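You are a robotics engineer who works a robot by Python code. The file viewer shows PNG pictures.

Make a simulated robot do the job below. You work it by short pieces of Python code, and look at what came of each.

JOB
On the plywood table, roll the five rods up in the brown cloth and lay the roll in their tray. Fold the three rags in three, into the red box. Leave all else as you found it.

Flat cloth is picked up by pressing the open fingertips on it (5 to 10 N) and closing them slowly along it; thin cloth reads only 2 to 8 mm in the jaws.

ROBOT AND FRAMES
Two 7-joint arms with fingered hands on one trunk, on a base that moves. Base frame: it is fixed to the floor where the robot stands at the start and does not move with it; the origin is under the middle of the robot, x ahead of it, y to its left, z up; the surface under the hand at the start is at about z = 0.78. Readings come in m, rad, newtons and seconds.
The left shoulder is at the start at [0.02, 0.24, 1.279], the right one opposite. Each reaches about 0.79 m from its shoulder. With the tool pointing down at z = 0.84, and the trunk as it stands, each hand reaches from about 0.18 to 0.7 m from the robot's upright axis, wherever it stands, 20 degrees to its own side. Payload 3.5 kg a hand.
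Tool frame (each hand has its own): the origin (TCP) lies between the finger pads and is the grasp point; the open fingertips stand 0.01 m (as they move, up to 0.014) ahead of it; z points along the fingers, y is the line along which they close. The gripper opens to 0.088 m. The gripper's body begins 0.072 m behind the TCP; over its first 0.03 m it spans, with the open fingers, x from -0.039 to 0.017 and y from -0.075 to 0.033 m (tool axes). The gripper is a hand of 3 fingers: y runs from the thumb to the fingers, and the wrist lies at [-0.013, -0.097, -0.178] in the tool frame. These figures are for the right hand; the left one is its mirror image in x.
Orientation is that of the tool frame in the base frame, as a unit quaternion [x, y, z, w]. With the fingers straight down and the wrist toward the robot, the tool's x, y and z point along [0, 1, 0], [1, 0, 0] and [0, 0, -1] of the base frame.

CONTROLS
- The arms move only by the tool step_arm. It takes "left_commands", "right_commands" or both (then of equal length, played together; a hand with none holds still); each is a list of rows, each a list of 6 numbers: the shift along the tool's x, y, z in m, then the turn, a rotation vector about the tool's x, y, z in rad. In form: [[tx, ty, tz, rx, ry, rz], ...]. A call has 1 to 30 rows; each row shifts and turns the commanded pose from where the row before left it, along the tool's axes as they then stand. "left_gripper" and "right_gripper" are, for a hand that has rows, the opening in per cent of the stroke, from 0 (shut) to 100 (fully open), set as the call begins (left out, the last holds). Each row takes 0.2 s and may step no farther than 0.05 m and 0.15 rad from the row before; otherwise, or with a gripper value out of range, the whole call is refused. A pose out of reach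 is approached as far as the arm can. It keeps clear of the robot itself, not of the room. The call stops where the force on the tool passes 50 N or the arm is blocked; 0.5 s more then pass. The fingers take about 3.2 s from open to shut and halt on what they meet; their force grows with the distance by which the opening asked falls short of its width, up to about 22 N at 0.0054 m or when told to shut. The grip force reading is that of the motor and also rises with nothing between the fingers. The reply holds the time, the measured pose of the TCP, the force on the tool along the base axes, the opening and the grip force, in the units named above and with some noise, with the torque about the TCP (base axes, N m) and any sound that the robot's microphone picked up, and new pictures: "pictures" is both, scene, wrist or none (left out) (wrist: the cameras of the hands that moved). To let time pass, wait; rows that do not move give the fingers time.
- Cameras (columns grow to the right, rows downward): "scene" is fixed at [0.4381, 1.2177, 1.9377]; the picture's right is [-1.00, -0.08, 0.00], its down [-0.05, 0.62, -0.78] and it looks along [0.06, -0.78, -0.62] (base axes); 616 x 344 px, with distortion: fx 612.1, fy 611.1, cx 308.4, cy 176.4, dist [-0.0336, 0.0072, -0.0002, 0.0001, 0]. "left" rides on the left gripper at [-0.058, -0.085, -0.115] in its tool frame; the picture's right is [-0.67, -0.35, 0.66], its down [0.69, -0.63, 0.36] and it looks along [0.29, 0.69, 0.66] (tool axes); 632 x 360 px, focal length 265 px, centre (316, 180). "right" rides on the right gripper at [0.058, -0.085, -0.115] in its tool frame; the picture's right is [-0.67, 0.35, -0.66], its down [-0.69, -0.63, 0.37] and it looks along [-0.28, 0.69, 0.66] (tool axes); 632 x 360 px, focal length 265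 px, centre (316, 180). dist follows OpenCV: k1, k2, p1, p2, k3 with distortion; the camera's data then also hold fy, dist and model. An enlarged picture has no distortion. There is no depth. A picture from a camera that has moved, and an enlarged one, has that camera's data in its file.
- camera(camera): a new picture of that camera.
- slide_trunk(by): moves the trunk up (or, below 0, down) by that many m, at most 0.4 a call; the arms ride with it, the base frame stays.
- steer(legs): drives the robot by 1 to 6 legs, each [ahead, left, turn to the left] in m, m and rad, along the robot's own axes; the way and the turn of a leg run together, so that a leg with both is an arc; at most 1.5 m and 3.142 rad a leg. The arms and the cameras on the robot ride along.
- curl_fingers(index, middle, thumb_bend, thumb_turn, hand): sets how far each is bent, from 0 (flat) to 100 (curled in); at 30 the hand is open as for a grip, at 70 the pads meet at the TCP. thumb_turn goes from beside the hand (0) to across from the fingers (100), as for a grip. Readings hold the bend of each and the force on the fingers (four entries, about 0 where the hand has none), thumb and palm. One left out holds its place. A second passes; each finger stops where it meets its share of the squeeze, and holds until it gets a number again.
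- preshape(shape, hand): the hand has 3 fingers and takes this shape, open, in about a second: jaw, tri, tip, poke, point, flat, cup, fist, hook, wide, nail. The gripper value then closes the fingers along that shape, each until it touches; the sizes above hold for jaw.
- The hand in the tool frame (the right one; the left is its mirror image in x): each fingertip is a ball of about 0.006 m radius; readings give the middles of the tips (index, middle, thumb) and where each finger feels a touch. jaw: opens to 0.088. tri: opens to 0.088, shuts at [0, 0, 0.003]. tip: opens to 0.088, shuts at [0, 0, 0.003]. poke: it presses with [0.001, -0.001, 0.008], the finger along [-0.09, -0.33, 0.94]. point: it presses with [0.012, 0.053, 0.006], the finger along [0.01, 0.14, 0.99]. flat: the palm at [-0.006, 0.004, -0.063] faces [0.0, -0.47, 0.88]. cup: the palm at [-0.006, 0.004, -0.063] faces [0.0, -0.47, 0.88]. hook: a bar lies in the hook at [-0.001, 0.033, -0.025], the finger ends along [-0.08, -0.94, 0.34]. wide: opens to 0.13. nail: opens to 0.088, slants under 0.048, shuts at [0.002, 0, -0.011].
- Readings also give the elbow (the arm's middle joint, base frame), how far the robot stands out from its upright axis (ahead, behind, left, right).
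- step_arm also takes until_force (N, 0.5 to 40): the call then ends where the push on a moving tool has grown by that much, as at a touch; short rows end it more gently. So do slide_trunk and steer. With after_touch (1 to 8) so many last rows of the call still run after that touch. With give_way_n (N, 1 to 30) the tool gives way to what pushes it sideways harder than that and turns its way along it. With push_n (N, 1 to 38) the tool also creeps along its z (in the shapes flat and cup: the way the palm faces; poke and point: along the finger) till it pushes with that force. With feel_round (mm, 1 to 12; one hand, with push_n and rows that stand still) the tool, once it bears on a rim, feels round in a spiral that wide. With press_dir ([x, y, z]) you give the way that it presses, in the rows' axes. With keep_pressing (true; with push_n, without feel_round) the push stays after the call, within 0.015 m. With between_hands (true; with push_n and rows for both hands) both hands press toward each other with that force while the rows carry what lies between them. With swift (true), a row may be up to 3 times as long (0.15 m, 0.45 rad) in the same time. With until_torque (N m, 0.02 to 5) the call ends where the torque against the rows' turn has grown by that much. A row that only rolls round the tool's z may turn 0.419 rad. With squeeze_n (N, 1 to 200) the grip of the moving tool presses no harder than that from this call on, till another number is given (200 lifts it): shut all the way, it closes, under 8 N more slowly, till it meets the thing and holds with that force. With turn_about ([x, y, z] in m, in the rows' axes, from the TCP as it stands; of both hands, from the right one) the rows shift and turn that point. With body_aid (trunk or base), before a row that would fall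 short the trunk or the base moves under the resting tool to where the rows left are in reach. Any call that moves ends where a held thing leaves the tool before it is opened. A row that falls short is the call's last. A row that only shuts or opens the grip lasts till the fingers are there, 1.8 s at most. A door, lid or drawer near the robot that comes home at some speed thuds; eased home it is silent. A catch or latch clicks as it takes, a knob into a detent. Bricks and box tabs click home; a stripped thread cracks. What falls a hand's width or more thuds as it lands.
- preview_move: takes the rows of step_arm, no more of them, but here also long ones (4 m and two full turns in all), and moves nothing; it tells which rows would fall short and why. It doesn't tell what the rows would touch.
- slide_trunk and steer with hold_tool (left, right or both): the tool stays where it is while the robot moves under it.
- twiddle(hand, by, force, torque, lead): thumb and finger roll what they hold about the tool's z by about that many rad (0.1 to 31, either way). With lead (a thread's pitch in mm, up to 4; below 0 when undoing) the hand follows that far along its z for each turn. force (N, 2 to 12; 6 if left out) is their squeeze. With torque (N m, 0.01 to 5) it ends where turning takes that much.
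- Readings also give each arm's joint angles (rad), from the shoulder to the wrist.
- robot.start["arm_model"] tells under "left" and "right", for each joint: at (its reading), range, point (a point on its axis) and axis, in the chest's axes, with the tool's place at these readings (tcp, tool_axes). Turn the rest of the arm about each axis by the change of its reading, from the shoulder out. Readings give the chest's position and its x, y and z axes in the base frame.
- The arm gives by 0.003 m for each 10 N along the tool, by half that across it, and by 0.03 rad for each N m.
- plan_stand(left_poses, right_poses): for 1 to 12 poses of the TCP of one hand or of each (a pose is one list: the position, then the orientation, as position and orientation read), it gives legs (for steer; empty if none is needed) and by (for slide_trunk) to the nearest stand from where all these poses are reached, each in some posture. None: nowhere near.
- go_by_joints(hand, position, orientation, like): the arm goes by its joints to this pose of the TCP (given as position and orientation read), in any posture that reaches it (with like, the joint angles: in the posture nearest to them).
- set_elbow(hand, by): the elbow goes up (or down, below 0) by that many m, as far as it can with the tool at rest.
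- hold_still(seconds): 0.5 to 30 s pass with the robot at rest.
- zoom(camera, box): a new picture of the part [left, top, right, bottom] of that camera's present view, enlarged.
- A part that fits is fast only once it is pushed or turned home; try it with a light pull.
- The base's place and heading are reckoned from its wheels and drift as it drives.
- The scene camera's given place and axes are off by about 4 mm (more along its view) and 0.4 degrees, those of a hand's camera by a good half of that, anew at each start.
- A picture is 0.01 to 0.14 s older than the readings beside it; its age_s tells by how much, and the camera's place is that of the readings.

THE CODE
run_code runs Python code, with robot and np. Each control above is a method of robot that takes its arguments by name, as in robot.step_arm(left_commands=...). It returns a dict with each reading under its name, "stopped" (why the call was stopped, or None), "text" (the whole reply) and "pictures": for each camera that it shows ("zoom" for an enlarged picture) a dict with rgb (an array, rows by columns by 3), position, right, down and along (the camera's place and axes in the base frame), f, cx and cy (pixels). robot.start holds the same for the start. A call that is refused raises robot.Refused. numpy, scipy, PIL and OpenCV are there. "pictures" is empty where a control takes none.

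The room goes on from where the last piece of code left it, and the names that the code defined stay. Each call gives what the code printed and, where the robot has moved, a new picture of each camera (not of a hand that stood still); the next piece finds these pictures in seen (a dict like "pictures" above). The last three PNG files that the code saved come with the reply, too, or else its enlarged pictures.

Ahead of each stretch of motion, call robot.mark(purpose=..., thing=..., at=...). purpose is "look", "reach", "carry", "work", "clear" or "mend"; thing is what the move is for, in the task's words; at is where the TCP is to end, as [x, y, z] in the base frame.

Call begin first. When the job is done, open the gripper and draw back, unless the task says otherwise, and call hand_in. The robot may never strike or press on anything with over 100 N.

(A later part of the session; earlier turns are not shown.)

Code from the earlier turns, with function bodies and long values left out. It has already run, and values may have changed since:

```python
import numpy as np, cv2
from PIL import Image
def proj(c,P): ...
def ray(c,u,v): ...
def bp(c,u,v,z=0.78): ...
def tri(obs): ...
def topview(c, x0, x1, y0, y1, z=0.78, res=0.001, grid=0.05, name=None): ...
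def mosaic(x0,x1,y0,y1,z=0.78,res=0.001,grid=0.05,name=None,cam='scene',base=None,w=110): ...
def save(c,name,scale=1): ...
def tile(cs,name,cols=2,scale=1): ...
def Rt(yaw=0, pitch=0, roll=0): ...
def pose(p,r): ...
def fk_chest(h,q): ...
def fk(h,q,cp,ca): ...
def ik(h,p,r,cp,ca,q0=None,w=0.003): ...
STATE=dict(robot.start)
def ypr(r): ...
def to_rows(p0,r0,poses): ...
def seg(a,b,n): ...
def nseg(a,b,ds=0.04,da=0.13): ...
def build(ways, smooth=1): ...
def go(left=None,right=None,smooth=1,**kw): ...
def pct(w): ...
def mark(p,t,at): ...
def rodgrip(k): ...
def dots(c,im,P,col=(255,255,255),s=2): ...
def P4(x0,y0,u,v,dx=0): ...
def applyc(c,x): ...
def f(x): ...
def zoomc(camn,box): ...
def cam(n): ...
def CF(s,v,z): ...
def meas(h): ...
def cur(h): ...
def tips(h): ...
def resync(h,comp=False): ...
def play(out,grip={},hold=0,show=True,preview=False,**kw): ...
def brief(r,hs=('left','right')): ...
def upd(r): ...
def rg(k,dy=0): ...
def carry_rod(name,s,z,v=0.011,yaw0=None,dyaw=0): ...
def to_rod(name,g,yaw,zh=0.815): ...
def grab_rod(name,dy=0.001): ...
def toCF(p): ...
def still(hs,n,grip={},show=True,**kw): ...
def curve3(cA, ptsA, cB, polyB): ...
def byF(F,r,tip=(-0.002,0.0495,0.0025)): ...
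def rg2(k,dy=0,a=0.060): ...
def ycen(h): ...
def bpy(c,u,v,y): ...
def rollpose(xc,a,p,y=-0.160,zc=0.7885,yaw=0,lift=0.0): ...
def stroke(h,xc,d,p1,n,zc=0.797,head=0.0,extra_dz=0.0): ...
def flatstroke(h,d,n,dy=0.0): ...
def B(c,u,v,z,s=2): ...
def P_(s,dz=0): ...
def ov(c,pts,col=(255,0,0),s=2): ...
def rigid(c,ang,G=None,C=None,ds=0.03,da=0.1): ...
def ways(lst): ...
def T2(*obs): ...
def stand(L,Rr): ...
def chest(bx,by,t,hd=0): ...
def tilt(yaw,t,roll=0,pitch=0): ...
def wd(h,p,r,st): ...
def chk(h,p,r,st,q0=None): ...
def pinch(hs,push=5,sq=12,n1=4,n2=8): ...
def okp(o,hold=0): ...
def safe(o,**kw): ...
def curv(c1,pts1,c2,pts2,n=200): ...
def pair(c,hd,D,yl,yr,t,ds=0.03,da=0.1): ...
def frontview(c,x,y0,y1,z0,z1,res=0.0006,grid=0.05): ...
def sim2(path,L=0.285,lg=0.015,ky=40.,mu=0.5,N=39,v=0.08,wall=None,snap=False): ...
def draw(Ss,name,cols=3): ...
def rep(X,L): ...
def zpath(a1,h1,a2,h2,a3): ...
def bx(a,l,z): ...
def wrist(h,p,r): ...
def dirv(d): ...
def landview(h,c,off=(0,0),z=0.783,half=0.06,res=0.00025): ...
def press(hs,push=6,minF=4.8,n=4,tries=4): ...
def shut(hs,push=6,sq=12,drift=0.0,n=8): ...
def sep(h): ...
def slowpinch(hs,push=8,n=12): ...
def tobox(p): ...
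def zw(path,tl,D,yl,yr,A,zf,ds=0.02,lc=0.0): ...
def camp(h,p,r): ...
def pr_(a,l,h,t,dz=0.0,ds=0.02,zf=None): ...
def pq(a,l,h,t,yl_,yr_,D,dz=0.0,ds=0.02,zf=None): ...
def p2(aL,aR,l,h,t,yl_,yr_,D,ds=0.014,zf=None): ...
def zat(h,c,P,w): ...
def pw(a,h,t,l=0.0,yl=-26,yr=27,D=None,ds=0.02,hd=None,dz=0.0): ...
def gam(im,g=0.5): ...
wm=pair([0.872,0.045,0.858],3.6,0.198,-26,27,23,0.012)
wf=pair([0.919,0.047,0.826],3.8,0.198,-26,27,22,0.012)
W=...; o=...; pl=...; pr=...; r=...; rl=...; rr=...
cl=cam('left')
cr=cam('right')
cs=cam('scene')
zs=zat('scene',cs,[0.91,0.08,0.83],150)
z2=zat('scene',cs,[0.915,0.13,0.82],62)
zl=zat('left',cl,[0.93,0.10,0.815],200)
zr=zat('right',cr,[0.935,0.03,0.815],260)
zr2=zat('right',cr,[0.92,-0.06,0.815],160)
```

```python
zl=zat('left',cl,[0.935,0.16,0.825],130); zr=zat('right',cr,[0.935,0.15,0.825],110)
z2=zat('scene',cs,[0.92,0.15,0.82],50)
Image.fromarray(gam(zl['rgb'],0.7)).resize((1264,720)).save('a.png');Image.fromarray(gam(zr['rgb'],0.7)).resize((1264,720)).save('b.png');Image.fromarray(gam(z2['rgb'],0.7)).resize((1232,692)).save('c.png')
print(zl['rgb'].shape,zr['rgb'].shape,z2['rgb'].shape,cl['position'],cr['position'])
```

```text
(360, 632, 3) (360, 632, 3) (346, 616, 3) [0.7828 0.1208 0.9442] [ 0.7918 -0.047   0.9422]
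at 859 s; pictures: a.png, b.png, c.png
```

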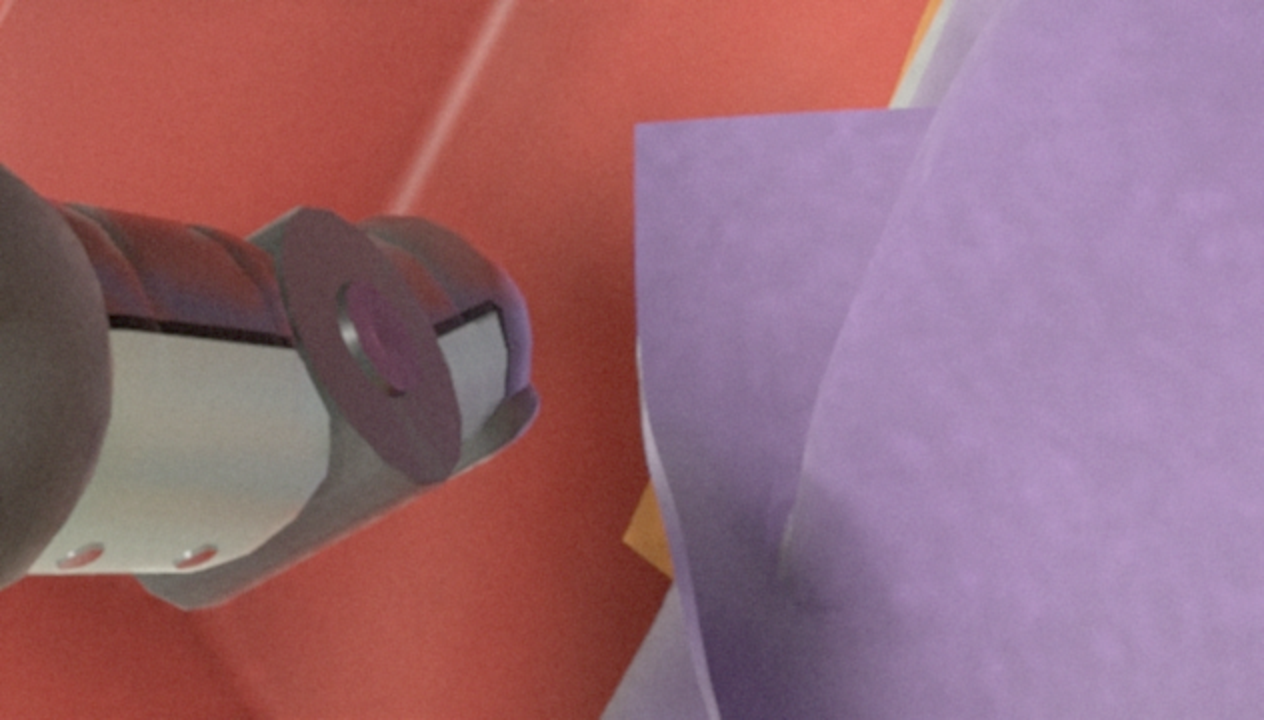

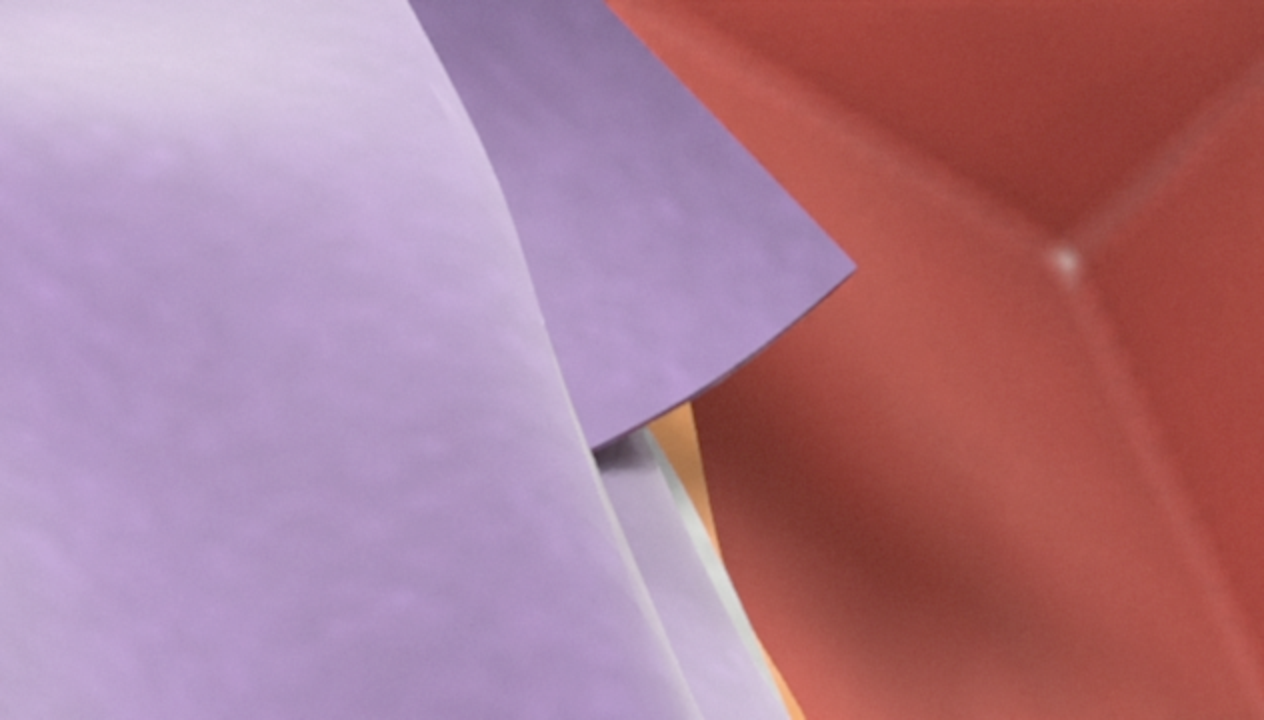

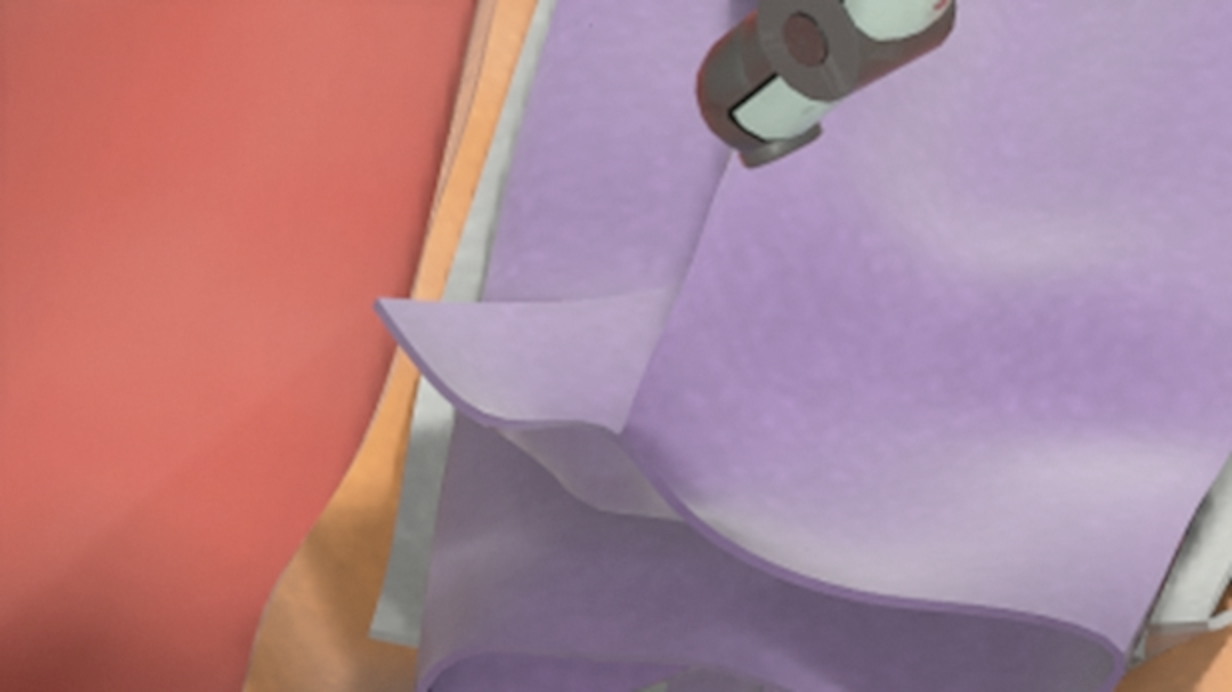

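```python
T,e=tri([(zl,636/2,126/2),(zr,856/2,267/2),(z2,376/2,299/2)]); print('T',T.round(4),e)
print('T lr',tri([(zl,636/2,126/2),(zr,856/2,267/2)]))
def curve3(cA,ptsA,cB,ptsB):
    # points of A's polyline matched on B's polyline by the epipolar rule
    B_=np.array(ptsB,float); s=np.linspace(0,len(B_)-1,200); Bd=np.c_[np.interp(s,range(len(B_)),B_[:,0]),np.interp(s,range(len(B_)),B_[:,1])]
    out=[]
    for u,v in ptsA:
        best=min((tri([(cA,u,v),(cB,a,b)]) for a,b in Bd),key=lambda t:t[1][0]); out.append(np.r_[best[0],best[1][0]])
    return np.array(out).round(4)
print('far edge',curve3(zl,np.array([(700,122),(800,114),(930,107)])/2,zr,np.array([(856,267),(780,335),(690,400),(592,450)])/2))
print('side',curve3(z2,np.array([(430,380),(490,423),(560,424),(620,430),(700,520),(850,590)])/2,zl,np.array([(636,126),(638,340),(650,440),(675,560),(715,720)])/2))
print('ridge',curve3(zl,np.array([(1000,10),(936,107),(850,310),(790,520)])/2,zr,np.array([(410,0),(490,170),(545,320),(595,460),(700,715)])/2))
```

```text
T [0.9493 0.1454 0.8228] [np.float64(0.002), np.float64(0.002), np.float64(0.0021)]
T lr (array([0.9538, 0.1475, 0.8205]), [np.float64(0.0005), np.float64(0.0005)])
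far edge [[0.951  0.1447 0.8181 0.    ]
 [0.9467 0.1402 0.8136 0.    ]
 [0.9403 0.1347 0.8086 0.    ]]
side [[0.9372 0.1585 0.8244 0.0001]
 [0.9292 0.1641 0.8245 0.    ]
 [0.9209 0.1661 0.8271 0.    ]
 [0.9137 0.1682 0.8289 0.    ]
 [0.907  0.1731 0.8251 0.0035]
 [0.8967 0.1739 0.8248 0.0114]]
ridge [[0.9152 0.125  0.8287 0.0002]
 [0.9146 0.1323 0.8293 0.0007]
 [0.9316 0.1495 0.8134 0.0002]
 [0.9931 0.1834 0.7549 0.0007]]
at 859 s; pictures: none, as the robot has not moved
```

```python
z3=zat('scene',cs,[0.925,0.06,0.82],70); Image.fromarray(gam(z3['rgb'],0.7)).resize((1232,692)).save('a.png')
z4=zat('scene',cs,[0.925,-0.05,0.82],50); Image.fromarray(gam(z4['rgb'],0.7)).resize((1232,692)).save('b.png')
zl2=zat('left',cl,[0.925,0.04,0.82],240); Image.fromarray(gam(zl2['rgb'],0.7)).resize((1264,720)).save('c.png')
```

```text
at 859 s; pictures: a.png, b.png, c.png
```

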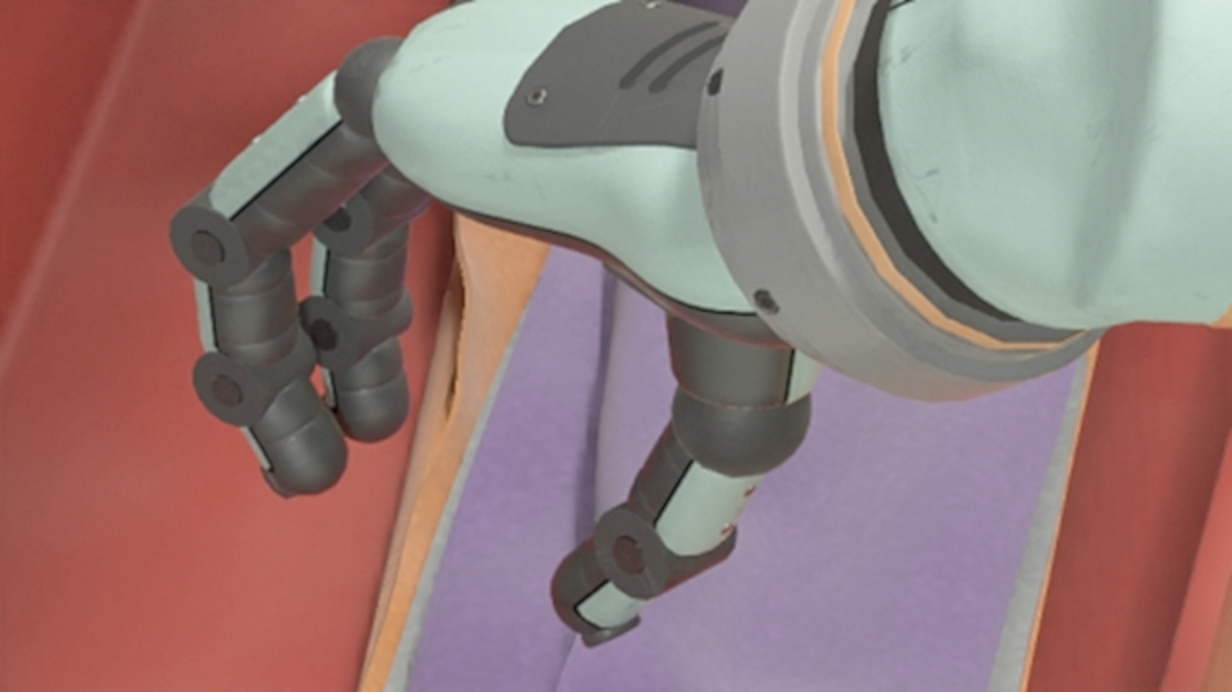

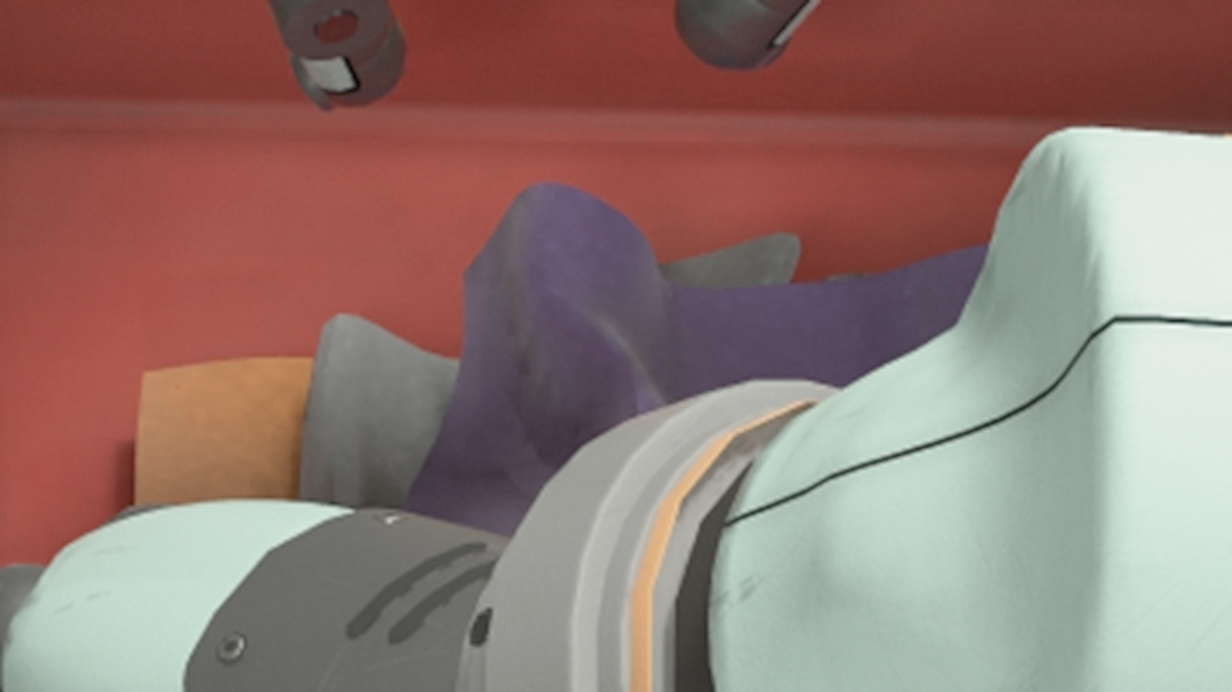

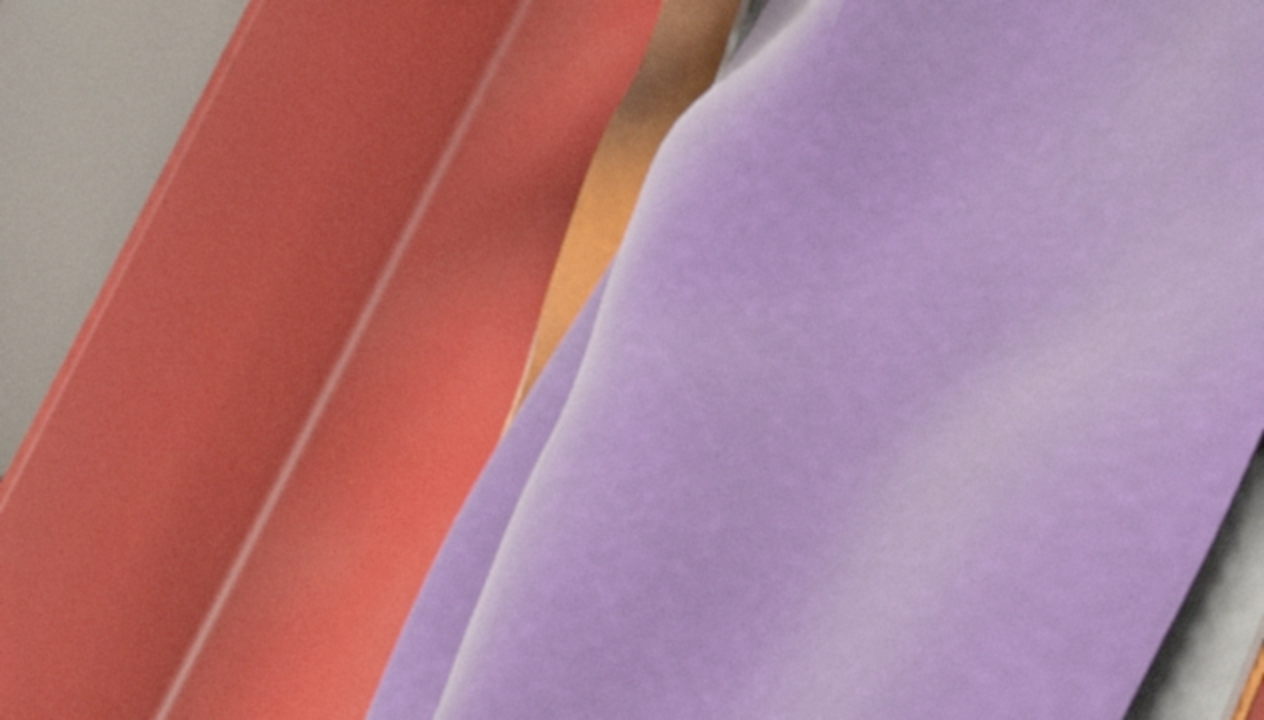

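```python
for u,v in [(612,280),(603,400),(596,500),(575,650)]: print('foot',[bp(z3,u/2,v/2,z).round(3) for z in (0.808,0.815,0.825)])
for u,v in [(440,715),(540,460),(610,270),(680,120),(790,30)]: print('crest',[bp(zl2,u/2,v/2,z).round(3) for z in (0.82,0.826,0.832)])
print('Rcrest',tri([(z4,545/2,183/2),(zr2,688/1.4,254/1.4)]),'Rcorner',tri([(z4,465/2,272/2),(zr2,640/1.4,297/1.4)]))
print(tips('left').round(3),tips('right').round(3))
```

```text
foot [array([0.939, 0.03 , 0.808]), array([0.936, 0.037, 0.815]), array([0.931, 0.048, 0.825])]
foot [array([0.933, 0.056, 0.808]), array([0.93 , 0.064, 0.815]), array([0.925, 0.074, 0.825])]
foot [array([0.928, 0.078, 0.808]), array([0.925, 0.085, 0.815]), array([0.92 , 0.095, 0.825])]
foot [array([0.922, 0.11 , 0.808]), array([0.919, 0.117, 0.815]), array([0.915, 0.126, 0.825])]
crest [array([0.925, 0.09 , 0.82 ]), array([0.918, 0.091, 0.826]), array([0.912, 0.093, 0.832])]
crest [array([0.932, 0.054, 0.82 ]), array([0.924, 0.057, 0.826]), array([0.917, 0.06 , 0.832])]
crest [array([0.937, 0.025, 0.82 ]), array([0.93 , 0.03 , 0.826]), array([0.922, 0.034, 0.832])]
crest [array([0.939, 0.002, 0.82 ]), array([0.932, 0.008, 0.826]), array([0.924, 0.014, 0.832])]
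crest [array([ 0.929, -0.008,  0.82 ]), array([ 0.922, -0.002,  0.826]), array([0.915, 0.005, 0.832])]
Rcrest (array([ 0.9403, -0.0723,  0.8279]), [np.float64(0.0009), np.float64(0.0009)]) Rcorner (array([ 0.9538, -0.0776,  0.8085]), [np.float64(0.0005), np.float64(0.0005)])
[[0.938 0.132 0.88 ]
 [0.943 0.147 0.883]
 [0.9   0.154 0.867]] [[ 0.946 -0.035  0.878]
 [ 0.952 -0.047  0.881]
 [ 0.912 -0.062  0.866]]
at 859 s; pictures: none, as the robot has not moved
```

```python
pl,rl=cur('left');pr,rr=cur('right')
off=tips('left')[2]-meas('left')[0]; print(off)
a1=np.array([0.921,0.08,0.842])-off; a2=np.array([0.912,0.08,0.8125])-off
rR=tilt(30,18)
W={'left':[(a1,rl,0.022,0.1),(a2,rl,0.007,0.1)],'right':[(np.array([0.895,-0.12,0.925]),rr,0.03,0.1),(np.array([0.83,-0.19,0.96]),rR,0.03,0.1)]}
o=build(W)
print('cam gap',min(np.linalg.norm(camp('left',*a)-camp('right',*b)) for a,b in zip(o['left'],o['right'])).round(3))
mark('work','purple rag',a2); r=safe(o,hold=2)
cl=cam('left');cr=cam('right');cs=cam('scene')
zs=zat('scene',cs,[0.91,0.08,0.83],150); save(zs,'a.png',1.6)
zr=zat('right',cr,[0.92,0.05,0.815],260); save(zr,'b.png',1.6)
```

```text
[-0.0189  0.0088 -0.0093]
cam gap 0.166
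9 rows; every row is in reach
  err left [0.  1.6 0.3]
  err right [0.3 0.3 0. ]
t 862.1 stopped None
  left [0.9309 0.0728 0.8221] ypr [-23.7  19.6  10. ] F [0.6, 0.69, 0.98] gap 0.0313 gf 0.0 ff [0.0, 0.0, 0.0, 0.0, 0.0, 0.0] elb [0.575, 0.306, 0.896]
  right [ 0.8303 -0.1897  0.96  ] ypr [31.5 15.4 -9.2] F [0.54, -0.72, -1.04] gap 0.0325 gf 0.0 ff [0.0, 0.0, 0.0, 0.0, 0.0, 0.0] elb [0.577, -0.444, 0.935]
at 862 s; pictures: scene, right, left, a.png, b.png
```

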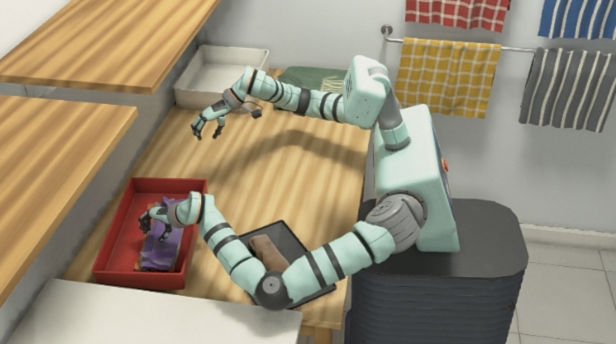

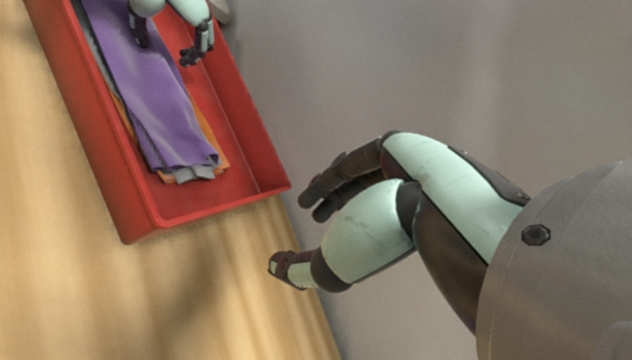

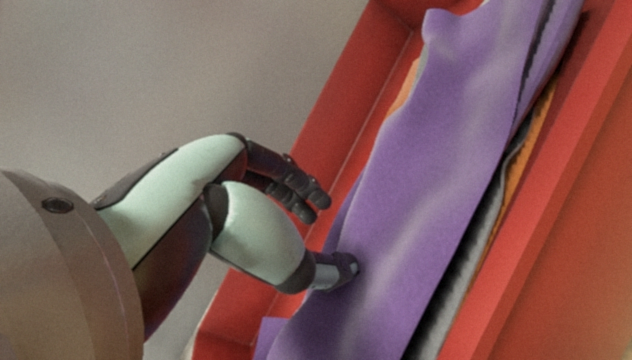

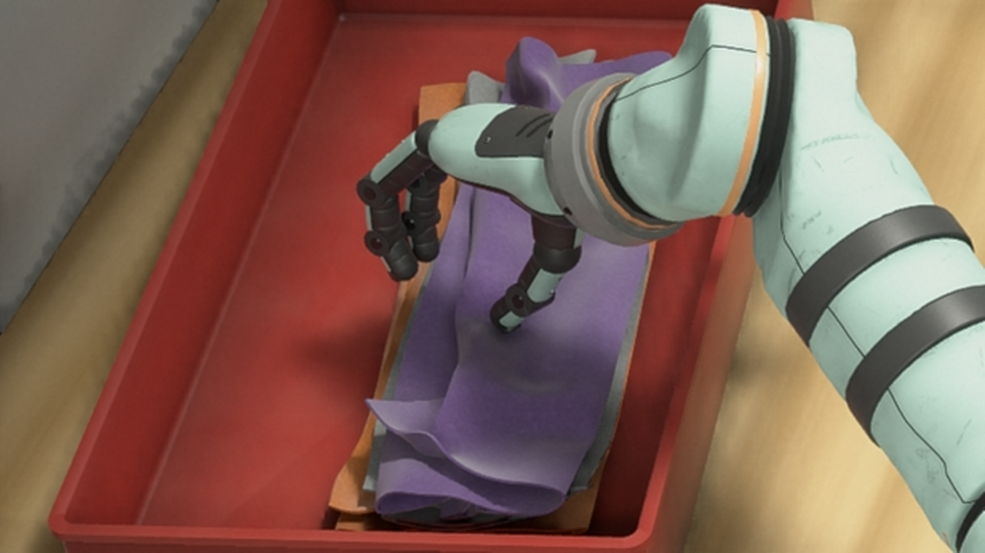

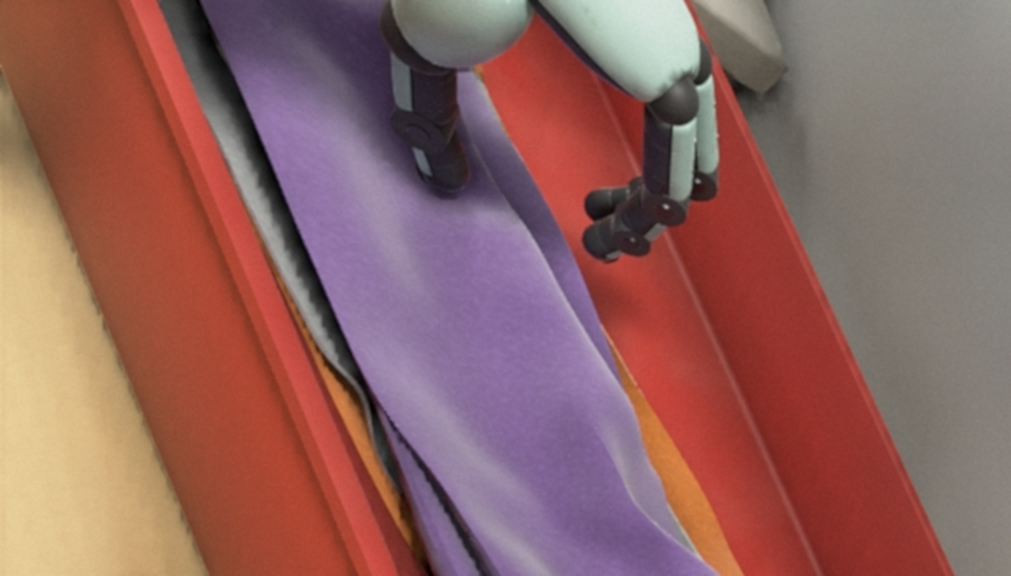

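```python
pl,rl=cur('left');pr,rr=cur('right')
o=build({'left':[(pl+[0,0,0.018],rl,0.009,0.1),(pl+[-0.004,0,0.05],rl,0.018,0.1)]})
mark('clear','purple rag',o['left'][-1][0]); r=safe(o)
cl=cam('left'); 
zl=zat('left',cl,[0.91,0.06,0.82],330); save(zl,'a.png',1.4)
```

```text
4 rows; every row is in reach
  err left [0.3 1.4 0.1]
t 863.4 stopped None
  left [0.9272 0.0726 0.8719] ypr [-23.7  19.6  10. ] F [0.3, 0.7, 0.4] gap 0.0313 gf 0.1 ff [0.1, 0.0, 0.0, 0.0, 0.1, 0.1] elb [0.582, 0.307, 0.92]
at 863 s; pictures: scene, left, a.png
```

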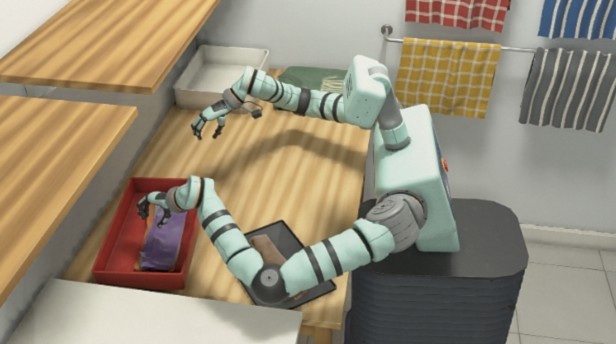

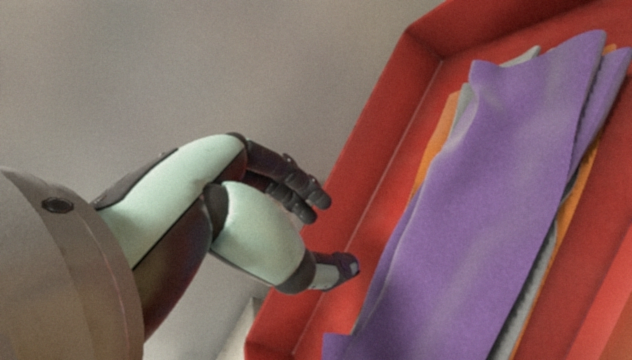

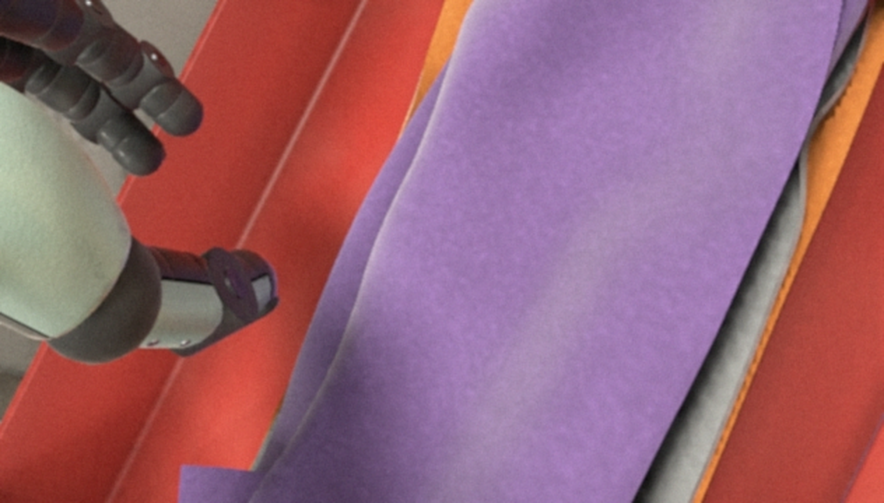

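```python
W={'left':[(np.array([0.875,0.075,0.955]),tilt(-24,21),0.03,0.1),(np.array([0.74,0.06,1.04]),tilt(-25,20),0.035,0.1)],
   'right':[(np.array([0.80,-0.21,0.99]),tilt(30,18),0.03,0.1),(np.array([0.74,-0.24,1.04]),tilt(28,19),0.035,0.1)]}
o=build(W)
for h in o: print(h,wrist(h,*o[h][-1]).round(3))
mark('clear','rags in the red box',o['left'][-1][0]); r=safe(o,grip={'left':100,'right':100},hold=2)
cs=cam('scene');cl=cam('left');cr=cam('right')
save(zat('scene',cs,[0.92,0.05,0.81],190),'a.png',1.6)
a=mosaic(0.78,1.08,-0.17,0.27,0.812,0.0006,0.05); Image.fromarray(a).save('b.png')
save(zat('scene',cs,[0.607,0.135,0.80],190),'c.png',1.6)
```

```text
left [0.602 0.113 1.179]
right [ 0.607 -0.297  1.182]
9 rows; every row is in reach
  err left [ 1.9  0.6 -0.3]
  err right [ 1.1  0.1 -0.8]
t 865.9 stopped None
  left [0.7419 0.0606 1.0397] ypr [-26.6  17.6   8.8] F [0.22, 1.67, 0.05] gap 0.082 gf 0.0 ff [0.0, 0.0, 0.0, 0.0, 0.0, 0.0] elb [0.556, 0.359, 1.041]
  right [ 0.7411 -0.2399  1.0392] ypr [29.8 16.4 -9. ] F [1.07, -0.13, -0.33] gap 0.0811 gf 0.2 ff [0.0, 0.0, 0.1, 0.0, 0.0, 0.0] elb [0.535, -0.507, 1.002]
at 868 s; pictures: scene, right, left, a.png, b.png, c.png
```

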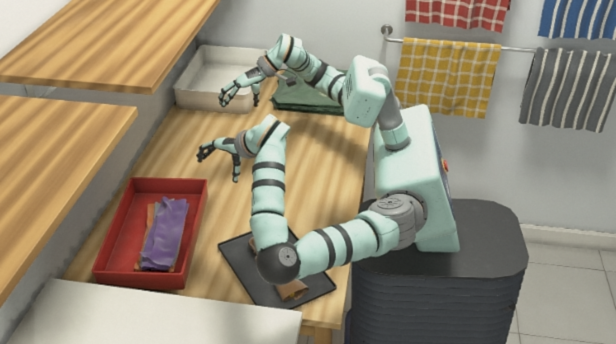

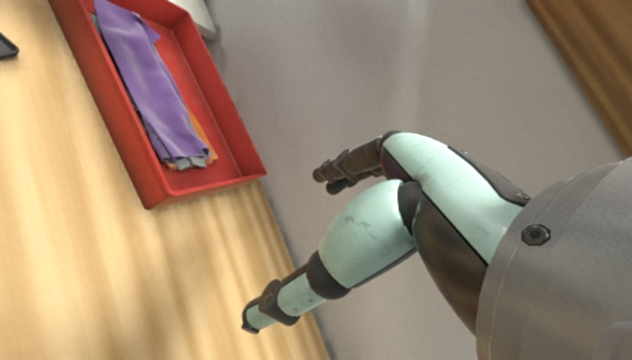

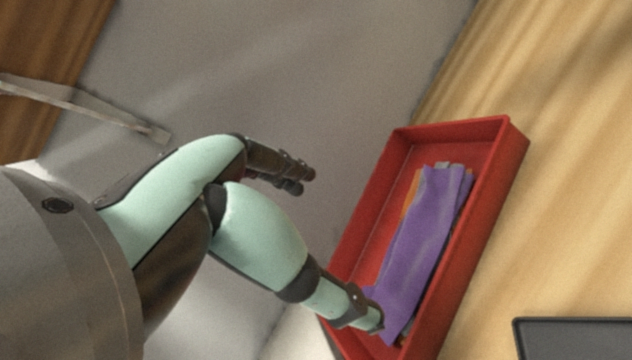

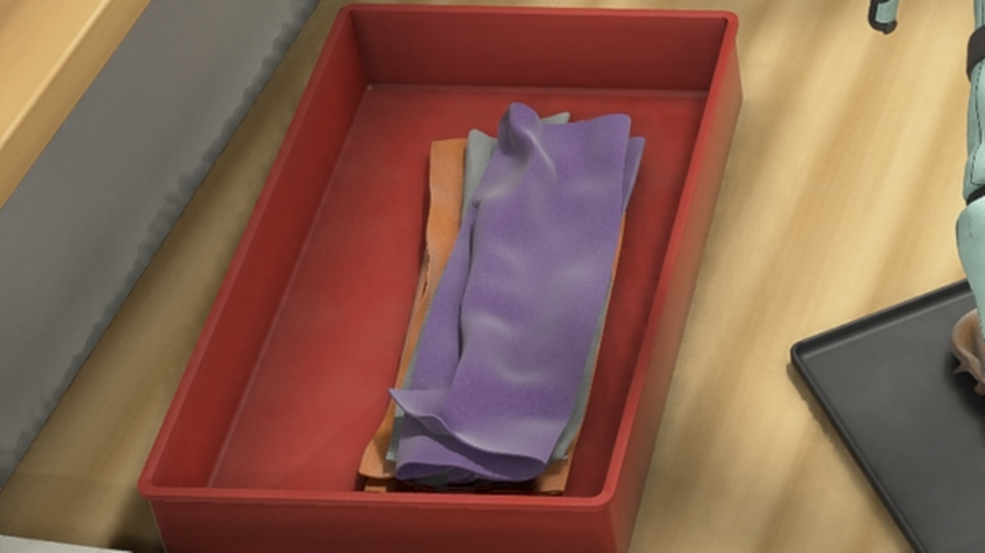

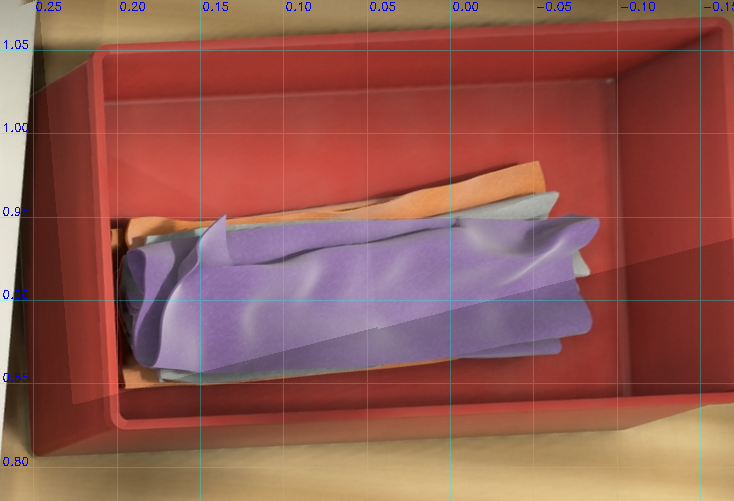

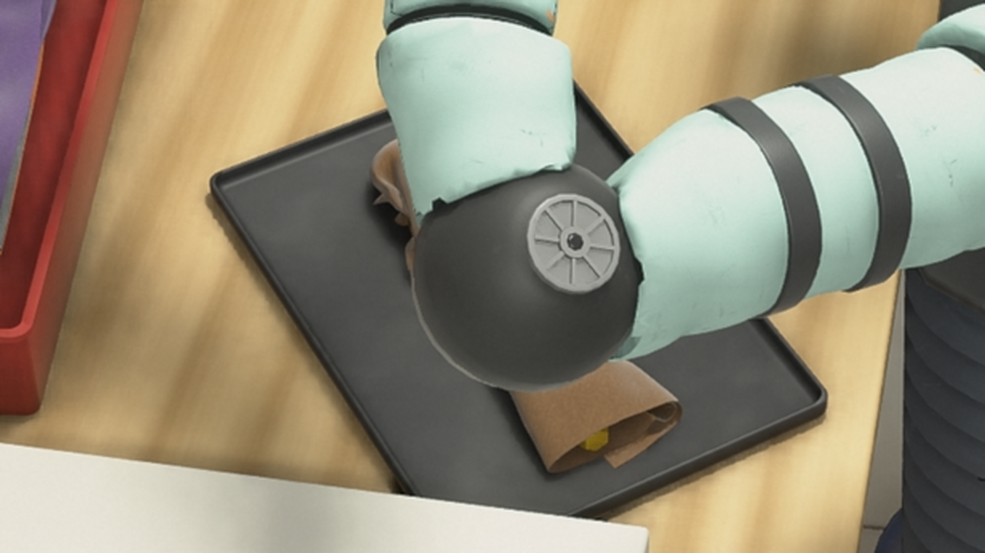

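```python
s0=robot.start['pictures']['scene']['rgb']; s1=cam('scene')['rgb']
tile([s0,s1],'a.png',cols=1,scale=1.6)
Image.fromarray((0.5*s0+0.5*s1).astype(np.uint8)).resize((1232,688),Image.LANCZOS).save('b.png')
print(STATE['left_contact_force'],STATE['right_contact_force'],STATE['left_finger_gap'],STATE['right_finger_gap'])
```

```text
[-0.2, 1.1, 1.1] [1.4, -0.5, -1.0] 0.082 0.0811
at 870 s; pictures: a.png, b.png
```

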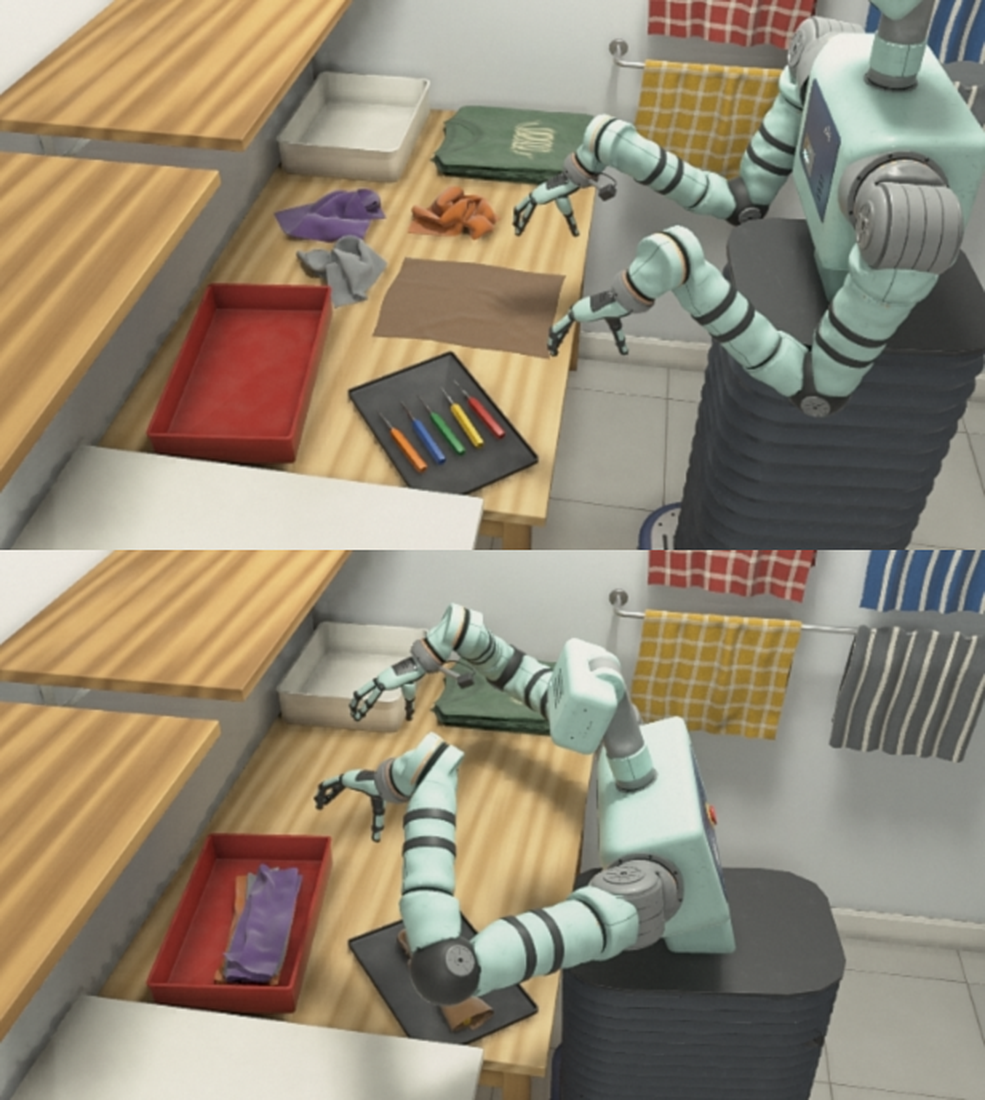

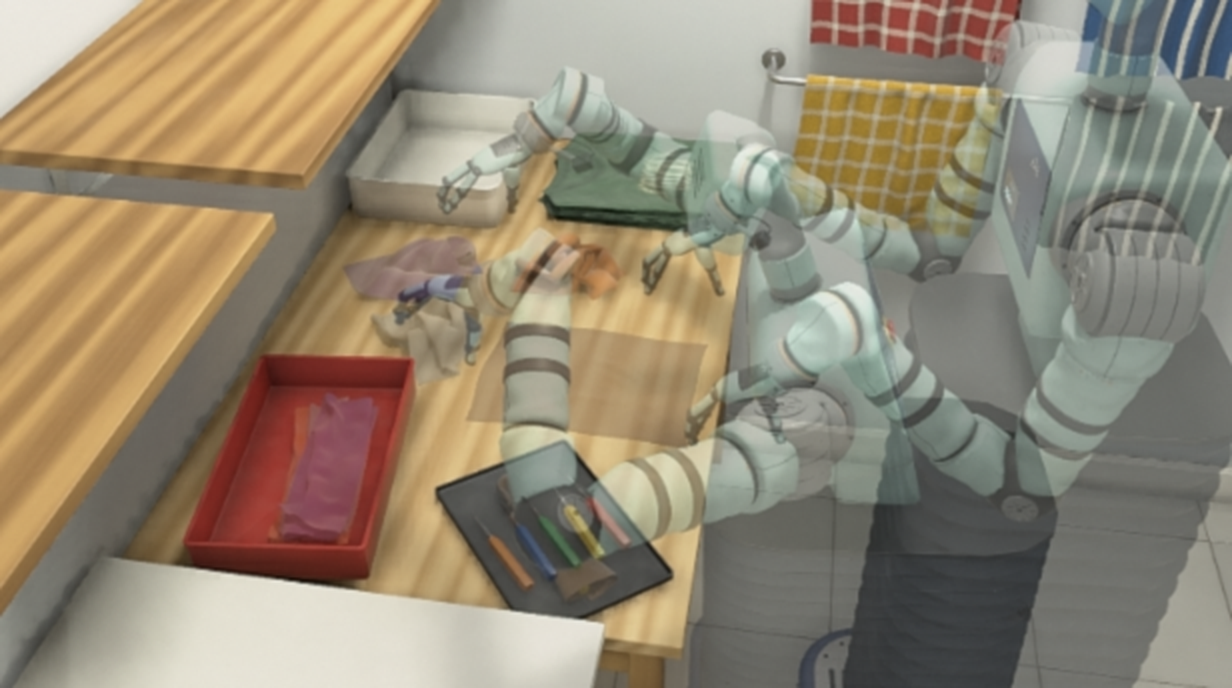

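Request:
hand_in()

```text
Handed in.
```

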